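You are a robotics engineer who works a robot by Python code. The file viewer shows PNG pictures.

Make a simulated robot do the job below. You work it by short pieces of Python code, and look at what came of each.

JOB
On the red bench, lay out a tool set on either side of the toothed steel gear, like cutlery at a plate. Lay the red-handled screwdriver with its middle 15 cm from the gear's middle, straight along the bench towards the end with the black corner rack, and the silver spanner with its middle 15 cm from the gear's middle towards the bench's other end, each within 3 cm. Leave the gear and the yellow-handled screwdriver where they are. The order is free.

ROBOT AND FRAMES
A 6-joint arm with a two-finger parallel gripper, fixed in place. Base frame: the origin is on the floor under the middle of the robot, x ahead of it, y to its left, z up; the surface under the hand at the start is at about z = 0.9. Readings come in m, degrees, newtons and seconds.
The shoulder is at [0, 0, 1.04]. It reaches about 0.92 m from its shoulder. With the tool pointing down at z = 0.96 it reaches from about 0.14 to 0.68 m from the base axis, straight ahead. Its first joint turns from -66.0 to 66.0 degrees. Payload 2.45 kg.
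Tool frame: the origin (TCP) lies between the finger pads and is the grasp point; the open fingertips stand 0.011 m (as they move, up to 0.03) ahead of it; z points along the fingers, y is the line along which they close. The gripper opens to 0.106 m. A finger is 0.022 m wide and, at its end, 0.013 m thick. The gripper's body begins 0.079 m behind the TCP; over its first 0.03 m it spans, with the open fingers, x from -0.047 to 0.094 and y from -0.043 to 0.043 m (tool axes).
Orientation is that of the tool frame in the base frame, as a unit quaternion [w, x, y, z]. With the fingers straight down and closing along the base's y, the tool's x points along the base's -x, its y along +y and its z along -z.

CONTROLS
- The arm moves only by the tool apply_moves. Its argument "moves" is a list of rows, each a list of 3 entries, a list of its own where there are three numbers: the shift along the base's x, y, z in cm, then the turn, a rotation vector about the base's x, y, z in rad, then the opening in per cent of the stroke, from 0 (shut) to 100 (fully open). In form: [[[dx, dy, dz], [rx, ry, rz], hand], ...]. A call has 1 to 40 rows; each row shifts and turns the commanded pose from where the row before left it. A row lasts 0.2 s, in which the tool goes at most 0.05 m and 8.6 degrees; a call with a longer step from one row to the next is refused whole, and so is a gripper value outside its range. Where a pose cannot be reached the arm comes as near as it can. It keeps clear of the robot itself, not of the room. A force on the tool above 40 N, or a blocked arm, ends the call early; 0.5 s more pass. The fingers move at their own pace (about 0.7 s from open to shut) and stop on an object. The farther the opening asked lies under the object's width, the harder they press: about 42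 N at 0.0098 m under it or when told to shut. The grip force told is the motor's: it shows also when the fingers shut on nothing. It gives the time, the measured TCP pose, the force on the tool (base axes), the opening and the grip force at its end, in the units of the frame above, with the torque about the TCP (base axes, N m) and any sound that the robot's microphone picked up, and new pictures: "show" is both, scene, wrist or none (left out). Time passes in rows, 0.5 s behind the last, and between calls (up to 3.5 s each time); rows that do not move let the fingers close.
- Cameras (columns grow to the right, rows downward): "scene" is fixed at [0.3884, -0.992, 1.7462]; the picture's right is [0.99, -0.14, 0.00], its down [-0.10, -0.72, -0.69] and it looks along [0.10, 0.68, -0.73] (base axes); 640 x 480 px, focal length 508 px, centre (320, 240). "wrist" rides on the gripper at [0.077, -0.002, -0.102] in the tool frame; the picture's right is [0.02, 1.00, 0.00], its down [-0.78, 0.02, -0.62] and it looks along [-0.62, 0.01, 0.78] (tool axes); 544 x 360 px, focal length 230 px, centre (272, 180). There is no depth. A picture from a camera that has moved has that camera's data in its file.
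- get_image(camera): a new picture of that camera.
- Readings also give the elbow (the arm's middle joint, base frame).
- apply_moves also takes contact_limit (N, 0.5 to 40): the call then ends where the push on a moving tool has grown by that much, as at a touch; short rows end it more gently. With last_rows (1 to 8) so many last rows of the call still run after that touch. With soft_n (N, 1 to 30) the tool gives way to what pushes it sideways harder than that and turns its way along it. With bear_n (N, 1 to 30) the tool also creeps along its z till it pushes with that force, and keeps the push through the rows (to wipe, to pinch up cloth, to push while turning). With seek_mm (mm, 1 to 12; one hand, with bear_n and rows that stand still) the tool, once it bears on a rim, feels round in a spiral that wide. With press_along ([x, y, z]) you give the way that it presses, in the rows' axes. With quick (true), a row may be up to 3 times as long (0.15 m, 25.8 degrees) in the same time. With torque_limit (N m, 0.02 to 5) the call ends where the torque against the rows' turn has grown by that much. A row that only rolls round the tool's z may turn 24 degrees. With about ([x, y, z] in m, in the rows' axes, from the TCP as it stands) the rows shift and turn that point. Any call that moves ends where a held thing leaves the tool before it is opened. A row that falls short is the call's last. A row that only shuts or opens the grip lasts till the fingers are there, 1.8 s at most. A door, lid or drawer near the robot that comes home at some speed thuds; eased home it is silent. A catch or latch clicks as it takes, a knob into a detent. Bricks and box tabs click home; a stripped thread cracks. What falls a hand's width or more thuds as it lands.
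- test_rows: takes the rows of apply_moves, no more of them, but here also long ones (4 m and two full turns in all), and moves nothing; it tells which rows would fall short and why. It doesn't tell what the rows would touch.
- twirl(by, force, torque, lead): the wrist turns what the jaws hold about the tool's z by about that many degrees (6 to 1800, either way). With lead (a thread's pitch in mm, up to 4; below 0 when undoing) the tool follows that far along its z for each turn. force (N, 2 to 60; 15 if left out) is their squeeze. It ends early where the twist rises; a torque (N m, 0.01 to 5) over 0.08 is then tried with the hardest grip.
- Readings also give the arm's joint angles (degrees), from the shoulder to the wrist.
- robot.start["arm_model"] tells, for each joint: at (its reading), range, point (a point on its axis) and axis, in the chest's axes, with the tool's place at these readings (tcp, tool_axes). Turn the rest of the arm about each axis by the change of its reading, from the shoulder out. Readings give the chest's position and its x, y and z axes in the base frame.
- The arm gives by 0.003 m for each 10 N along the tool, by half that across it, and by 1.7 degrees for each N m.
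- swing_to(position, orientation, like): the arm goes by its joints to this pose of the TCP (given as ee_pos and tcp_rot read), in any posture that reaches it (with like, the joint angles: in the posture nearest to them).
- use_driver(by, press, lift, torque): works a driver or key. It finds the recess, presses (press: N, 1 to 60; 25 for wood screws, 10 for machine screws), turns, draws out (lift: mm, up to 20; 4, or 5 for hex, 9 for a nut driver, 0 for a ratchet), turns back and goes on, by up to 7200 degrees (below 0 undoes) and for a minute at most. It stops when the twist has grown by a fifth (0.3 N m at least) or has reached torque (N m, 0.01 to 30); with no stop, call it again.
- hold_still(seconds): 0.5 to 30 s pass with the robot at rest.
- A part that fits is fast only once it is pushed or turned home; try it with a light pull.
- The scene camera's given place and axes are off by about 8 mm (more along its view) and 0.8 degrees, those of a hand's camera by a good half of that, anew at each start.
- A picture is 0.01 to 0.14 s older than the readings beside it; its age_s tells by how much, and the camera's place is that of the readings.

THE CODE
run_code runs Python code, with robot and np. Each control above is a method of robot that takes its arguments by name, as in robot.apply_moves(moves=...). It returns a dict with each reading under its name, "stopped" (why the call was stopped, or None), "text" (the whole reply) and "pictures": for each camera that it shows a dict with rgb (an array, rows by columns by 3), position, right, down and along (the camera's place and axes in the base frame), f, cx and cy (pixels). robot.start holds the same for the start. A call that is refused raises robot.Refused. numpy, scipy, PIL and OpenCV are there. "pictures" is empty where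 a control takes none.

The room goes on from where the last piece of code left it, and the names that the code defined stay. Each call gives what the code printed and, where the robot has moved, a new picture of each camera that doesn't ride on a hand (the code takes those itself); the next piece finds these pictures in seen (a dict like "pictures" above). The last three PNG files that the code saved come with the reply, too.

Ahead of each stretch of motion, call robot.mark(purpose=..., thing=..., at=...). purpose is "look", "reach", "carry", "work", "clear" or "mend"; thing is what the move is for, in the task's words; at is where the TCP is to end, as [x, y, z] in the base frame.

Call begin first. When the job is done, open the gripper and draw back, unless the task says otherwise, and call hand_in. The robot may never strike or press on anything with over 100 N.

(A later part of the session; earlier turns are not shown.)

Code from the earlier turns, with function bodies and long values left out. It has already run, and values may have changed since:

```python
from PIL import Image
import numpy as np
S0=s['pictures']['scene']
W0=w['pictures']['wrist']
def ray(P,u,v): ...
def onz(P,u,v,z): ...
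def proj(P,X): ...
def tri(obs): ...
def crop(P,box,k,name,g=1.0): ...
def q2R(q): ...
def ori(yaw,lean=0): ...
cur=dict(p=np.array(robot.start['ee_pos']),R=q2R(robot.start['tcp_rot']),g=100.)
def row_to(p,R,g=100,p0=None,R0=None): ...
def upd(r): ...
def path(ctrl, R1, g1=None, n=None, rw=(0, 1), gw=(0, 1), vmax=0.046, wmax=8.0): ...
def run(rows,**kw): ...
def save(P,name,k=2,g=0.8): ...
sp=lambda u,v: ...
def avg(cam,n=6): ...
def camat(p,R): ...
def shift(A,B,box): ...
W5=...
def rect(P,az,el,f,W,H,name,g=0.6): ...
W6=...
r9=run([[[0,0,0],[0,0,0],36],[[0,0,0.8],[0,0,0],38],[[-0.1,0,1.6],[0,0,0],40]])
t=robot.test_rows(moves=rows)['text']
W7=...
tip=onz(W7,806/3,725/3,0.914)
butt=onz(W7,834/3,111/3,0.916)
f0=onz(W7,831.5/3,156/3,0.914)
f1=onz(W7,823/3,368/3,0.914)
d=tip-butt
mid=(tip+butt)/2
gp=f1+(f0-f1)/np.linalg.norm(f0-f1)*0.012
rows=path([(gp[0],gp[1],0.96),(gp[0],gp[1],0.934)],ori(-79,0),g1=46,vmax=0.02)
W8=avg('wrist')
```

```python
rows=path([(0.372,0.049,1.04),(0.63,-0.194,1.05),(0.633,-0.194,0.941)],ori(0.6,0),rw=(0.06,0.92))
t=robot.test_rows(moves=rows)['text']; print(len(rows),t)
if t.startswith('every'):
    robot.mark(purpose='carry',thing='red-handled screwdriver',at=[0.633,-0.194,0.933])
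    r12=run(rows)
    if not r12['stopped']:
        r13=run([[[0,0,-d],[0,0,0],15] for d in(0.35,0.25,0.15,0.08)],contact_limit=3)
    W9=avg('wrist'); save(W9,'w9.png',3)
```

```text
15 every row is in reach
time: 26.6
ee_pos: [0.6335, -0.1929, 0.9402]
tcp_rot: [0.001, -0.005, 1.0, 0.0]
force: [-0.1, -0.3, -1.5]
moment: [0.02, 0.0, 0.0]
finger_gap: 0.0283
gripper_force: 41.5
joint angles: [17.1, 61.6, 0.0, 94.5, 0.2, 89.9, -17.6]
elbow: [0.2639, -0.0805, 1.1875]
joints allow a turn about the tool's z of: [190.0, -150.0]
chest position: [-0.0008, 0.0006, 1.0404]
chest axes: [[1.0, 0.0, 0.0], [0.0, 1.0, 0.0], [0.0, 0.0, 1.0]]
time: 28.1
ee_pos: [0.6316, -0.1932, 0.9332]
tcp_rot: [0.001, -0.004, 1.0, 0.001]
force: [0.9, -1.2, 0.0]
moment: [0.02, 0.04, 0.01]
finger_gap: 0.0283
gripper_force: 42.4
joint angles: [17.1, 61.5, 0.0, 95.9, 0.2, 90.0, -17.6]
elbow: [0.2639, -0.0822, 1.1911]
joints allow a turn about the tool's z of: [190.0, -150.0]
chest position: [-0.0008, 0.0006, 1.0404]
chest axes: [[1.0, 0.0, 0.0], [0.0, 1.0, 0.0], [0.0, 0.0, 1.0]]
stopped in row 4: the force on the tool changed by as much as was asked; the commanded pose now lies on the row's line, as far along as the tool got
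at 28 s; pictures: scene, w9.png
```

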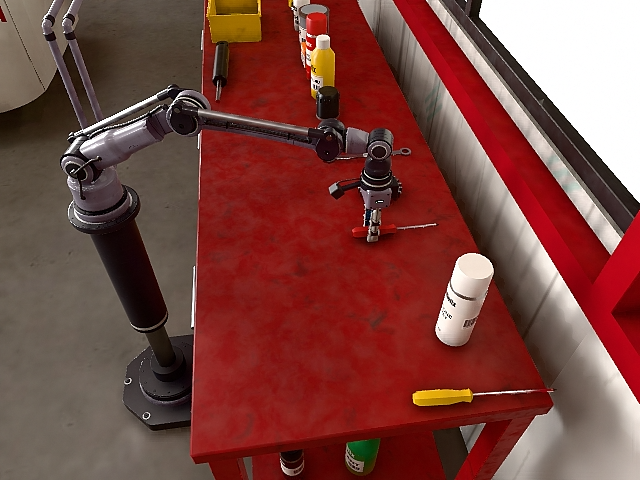

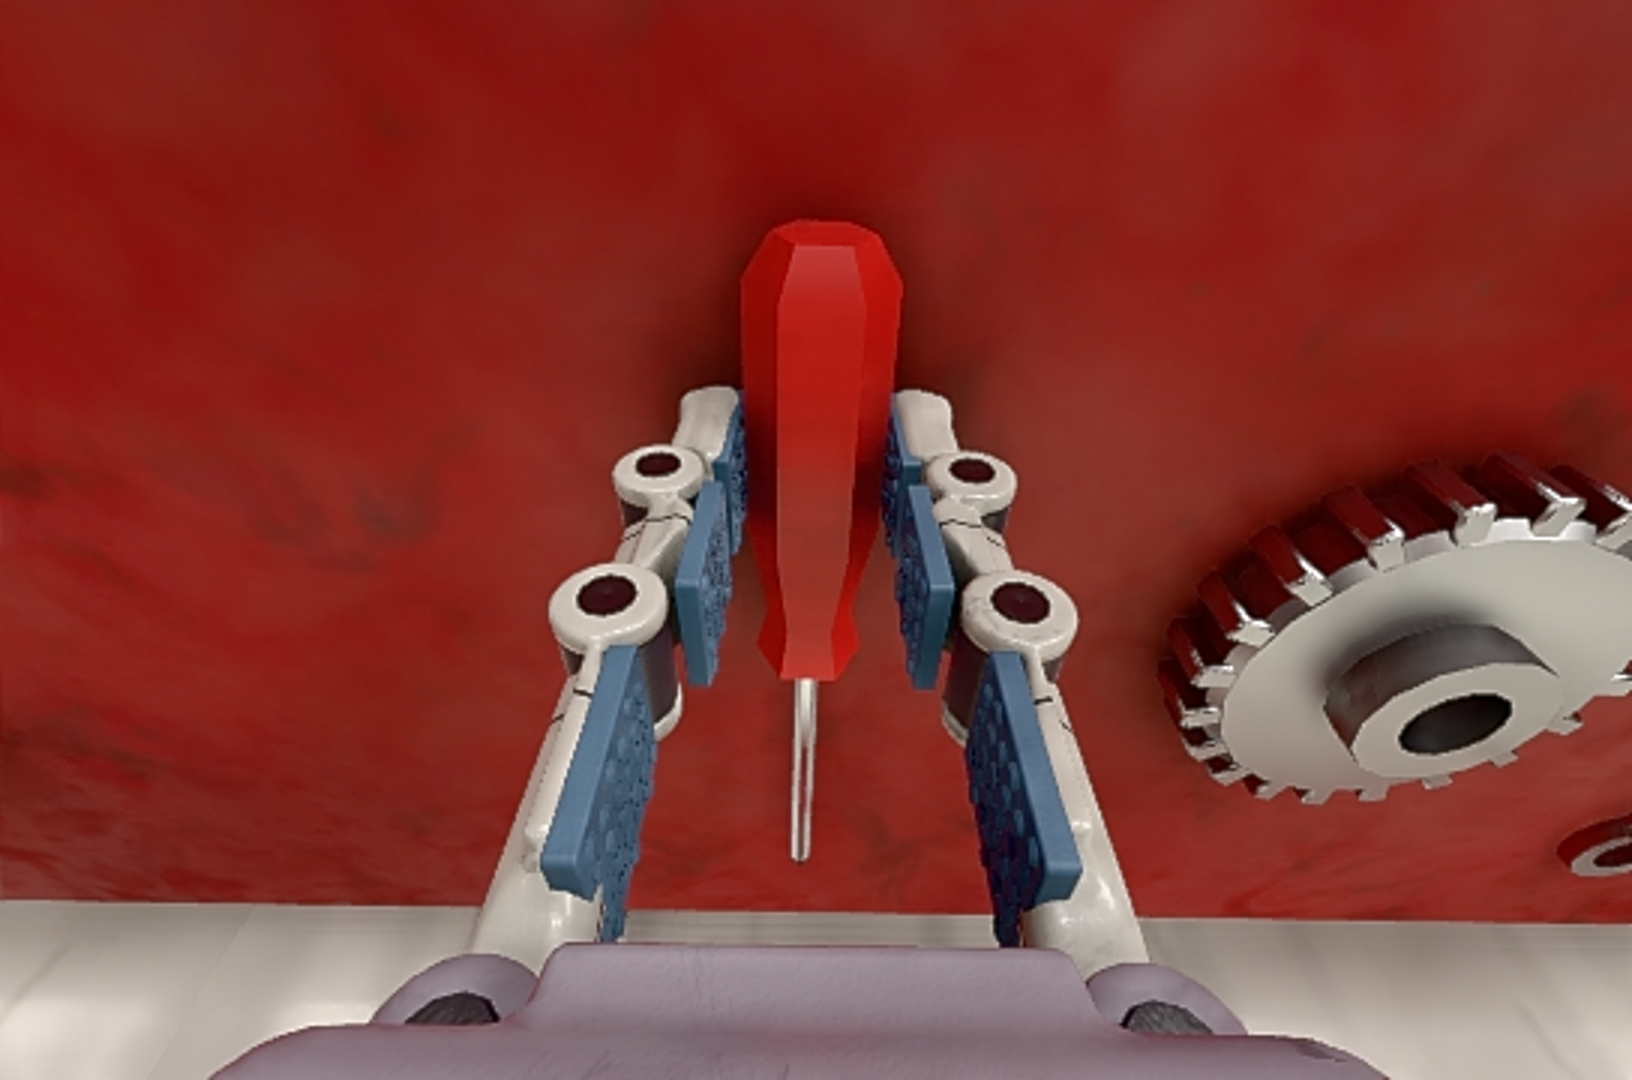

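```python
g=onz(W9,1455/3,724/3,0.931); m=(onz(W9,800/3,862/3,0.914)+onz(W9,825/3,232/3,0.916))/2; print(g,m,m-g)
assert np.linalg.norm((m-g)[:2]-[0,-0.15])<0.015
robot.mark(purpose='clear',thing='red-handled screwdriver',at=[0.50,-0.15,1.09])
cur['g']=55.
rows=[[[0,0,0],[0,0,0],55]]+path([(0.632,-0.193,1.0),(0.60,-0.183,1.07),(0.50,-0.15,1.09)],ori(0,0),g1=100,gw=(0.15,0.9))
print(robot.test_rows(moves=rows)['text'])
r14=run(rows); W10=avg('wrist'); save(W10,'w10.png',3); S10=avg('scene'); crop(S10,(300,130,460,260),8,'a.png',0.8)
```

```text
[ 0.69   -0.0336  0.931 ] [ 0.6911 -0.1934  0.915 ] [ 0.0011 -0.1598 -0.016 ]
every row is in reach
time: 30.4
ee_pos: [0.4996, -0.149, 1.0924]
tcp_rot: [0.003, -0.001, 1.0, 0.001]
force: [0.9, -0.6, 0.5]
moment: [0.05, 0.0, 0.01]
finger_gap: 0.106
gripper_force: 0.1
joint angles: [16.7, 25.2, 0.0, 91.1, 0.1, 89.7, -16.8]
elbow: [0.1267, -0.0367, 1.3221]
joints allow a turn about the tool's z of: [180.0, -150.0]
chest position: [-0.0008, 0.0006, 1.0404]
chest axes: [[1.0, 0.0, 0.0], [0.0, 1.0, 0.0], [0.0, 0.0, 1.0]]
at 30 s; pictures: scene, w10.png, a.png
```

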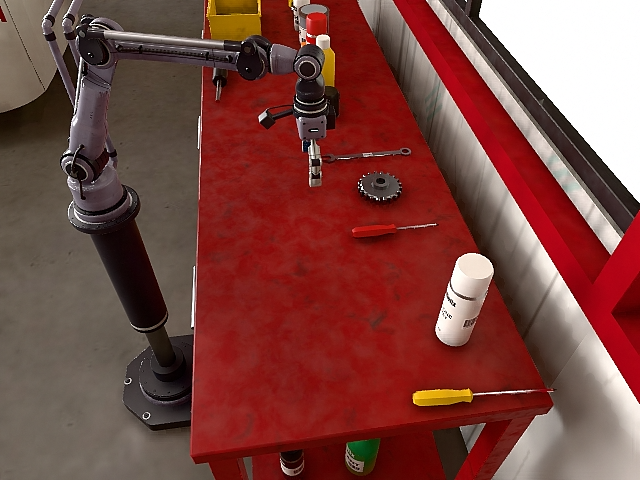

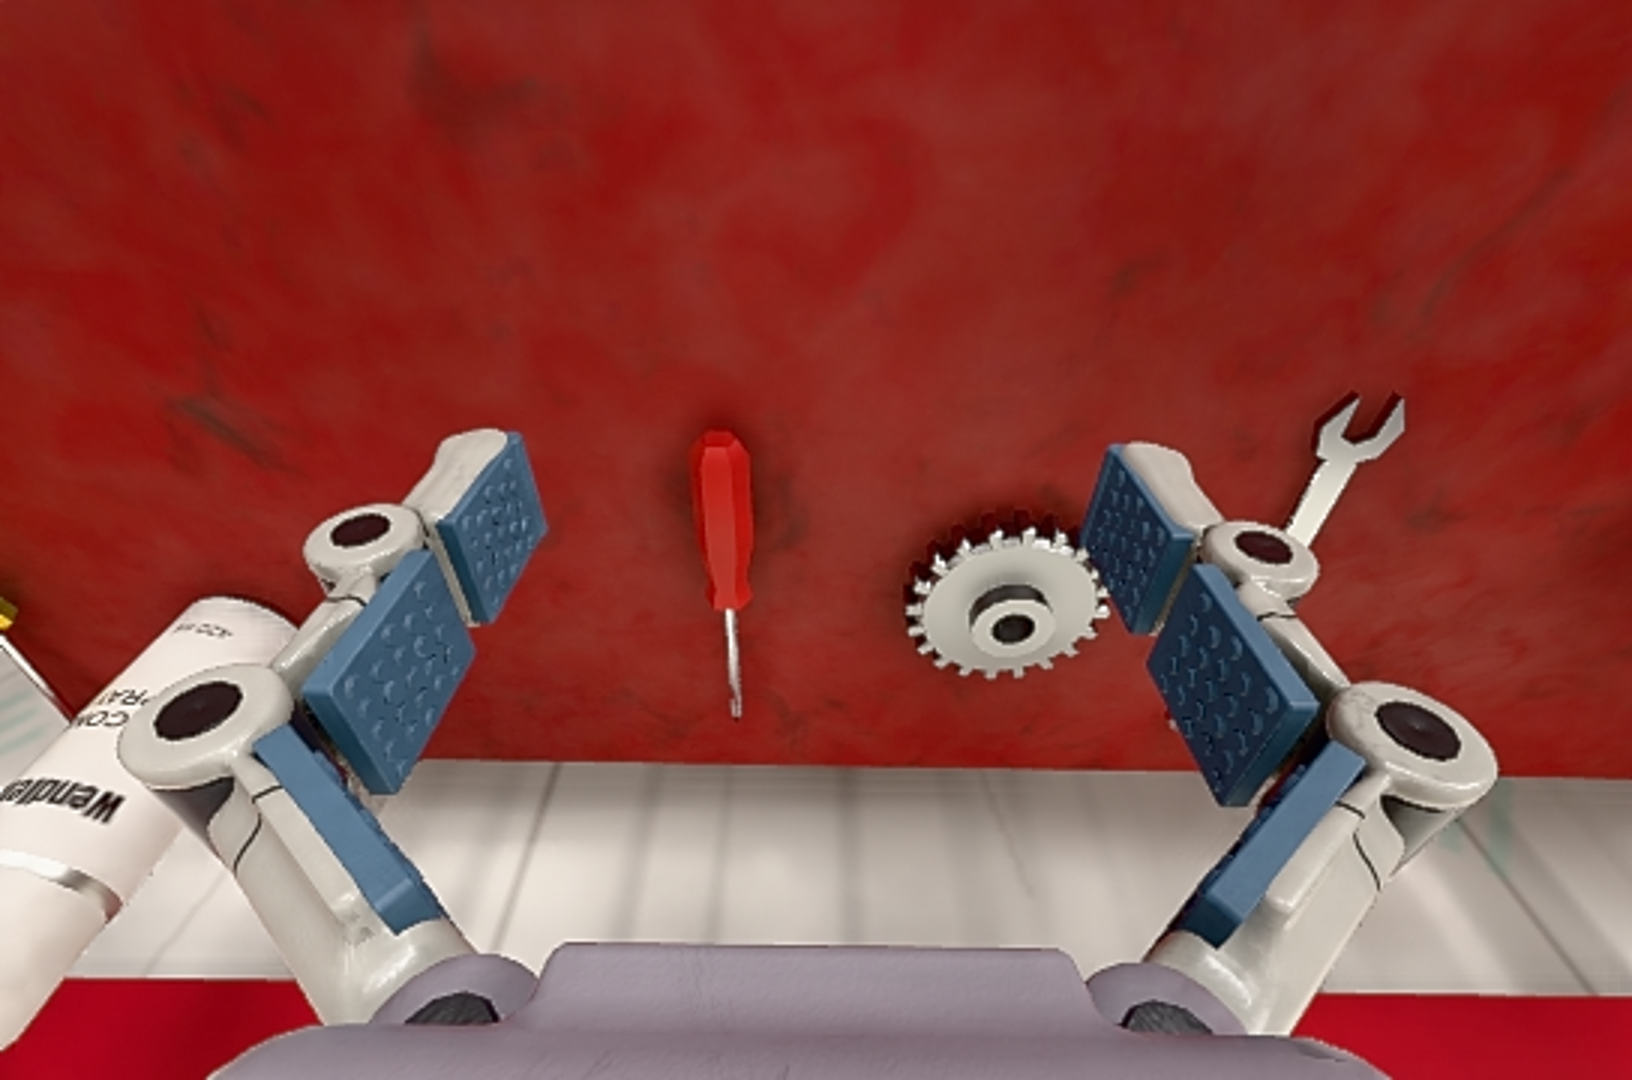

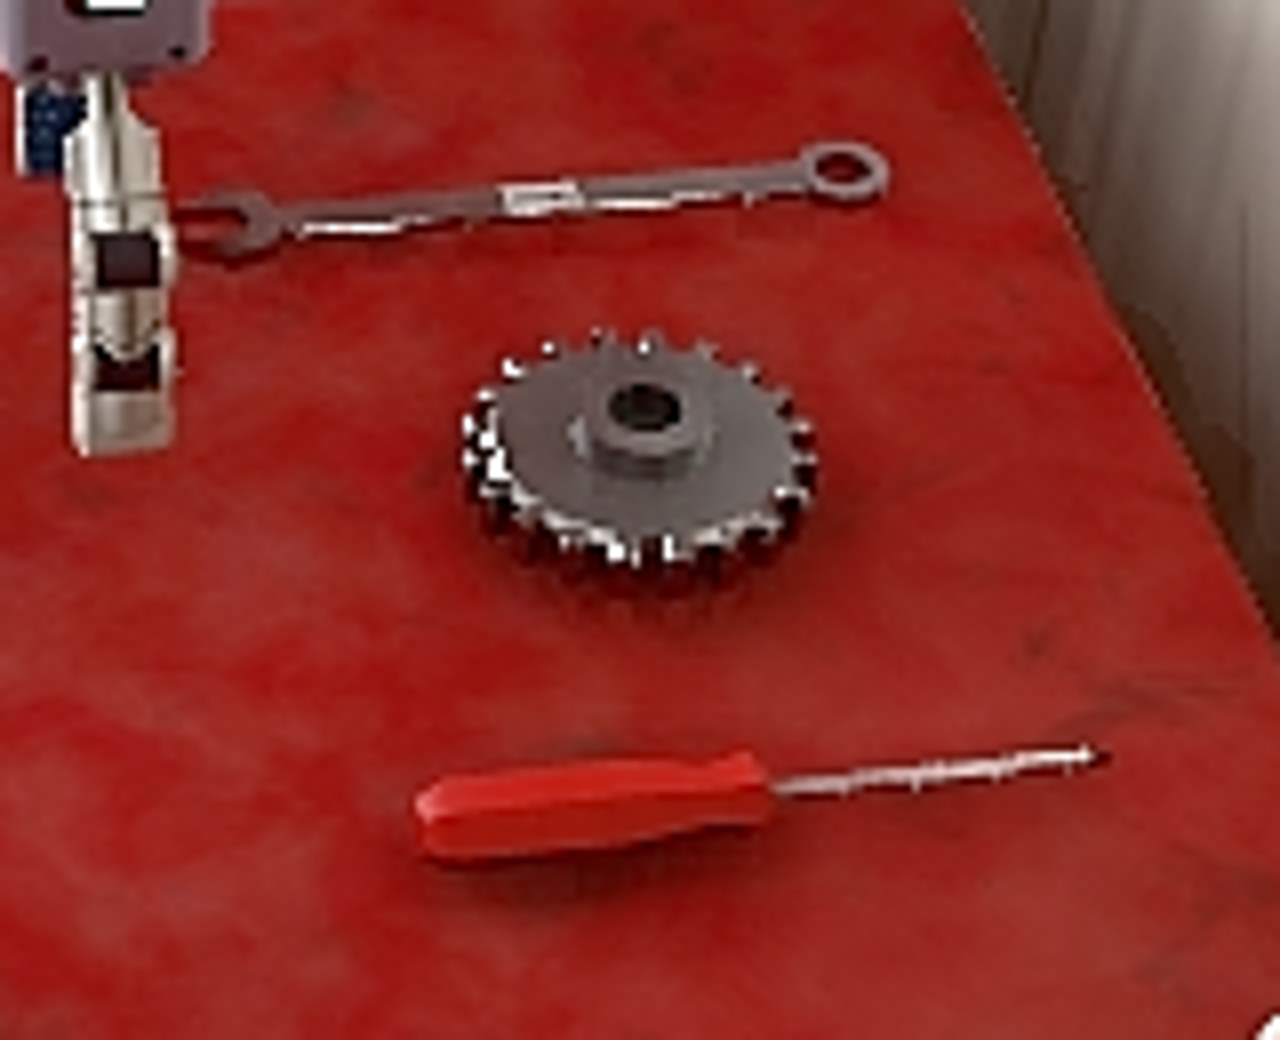

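```python
Gt,res=tri([(W6,45/3,562/3),(W5,508/3,409/3),(W9,1455/3,724/3),(W10,1012/3,629/3)]); print(Gt,res)
c=lambda u,v,z:onz(S10,300+u/8,130+v/8,z)
g=c(645,405,Gt[2]); print('scene: spanner',(c(172,230,0.908)+c(888,165,0.908))/2-g,'driver',(c(418,822,0.914)+c(1112,752,0.914))/2-g)
g=onz(W10,1012/3,629/3,Gt[2]); print('wrist: driver',(onz(W10,718/3,434/3,0.914)+onz(W10,737/3,720/3,0.914))/2-g,'spanner jaw',onz(W10,1382/3,396/3,0.908)-g)
Image.fromarray(np.clip(np.abs(S10['rgb']-S0['rgb'])*3,0,255).astype(np.uint8)).resize((1280,960)).save('d.png')
```

```text
[ 0.687  -0.0412  0.9338] [array([-2.5,  0.1]), array([2. , 2.1]), array([-4.9,  0.5]), array([-0.4, -1.1])]
scene: spanner [-0.0042  0.1413 -0.0258] driver [ 0.0043 -0.1485 -0.0198]
wrist: driver [ 0.0021 -0.1533 -0.0198] spanner jaw [-0.1271  0.1487 -0.0258]
at 30 s; pictures: d.png
```

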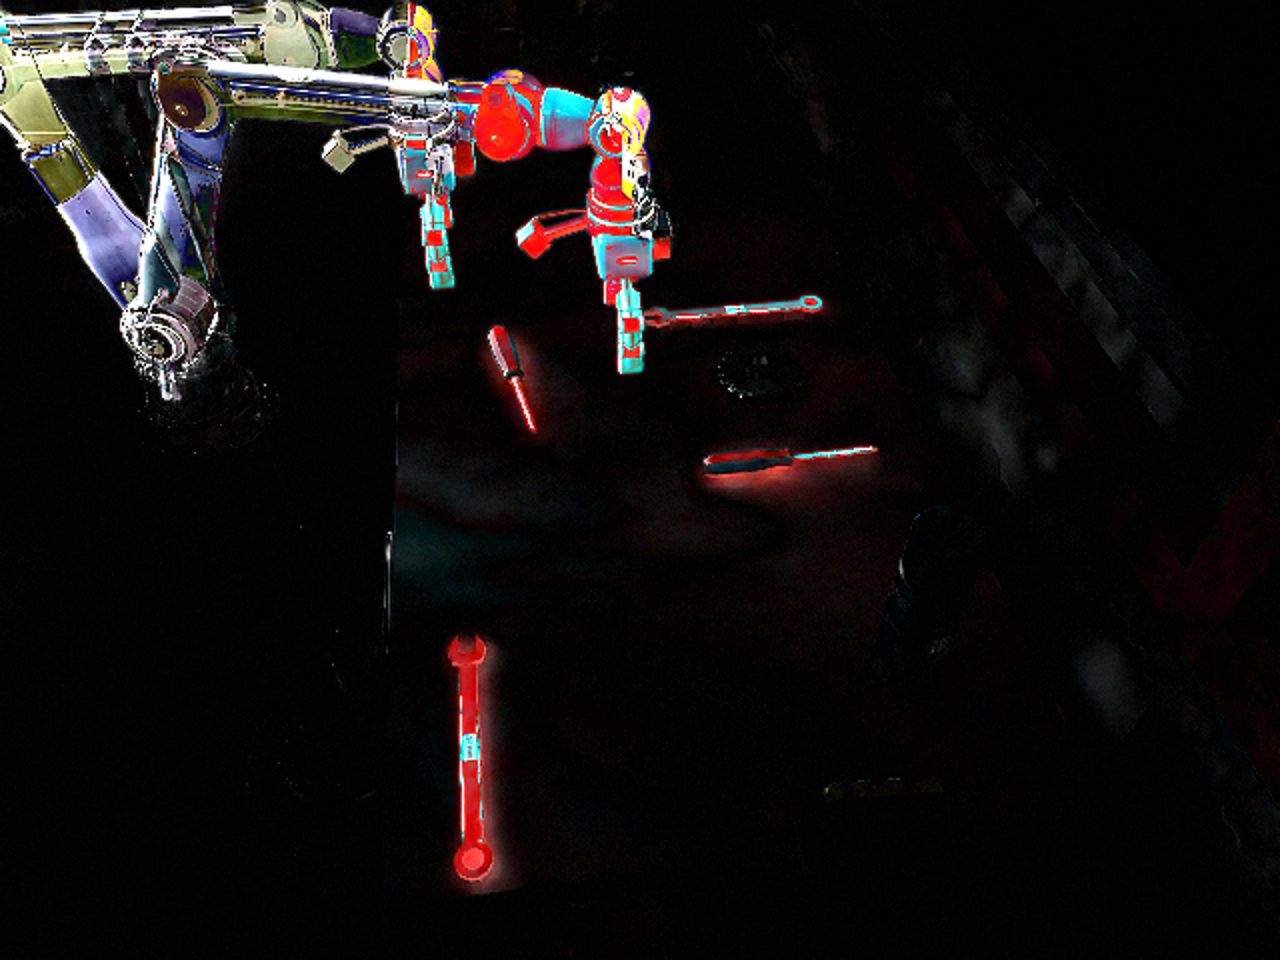

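Request:
hand_in()

```text
Handed in.
```

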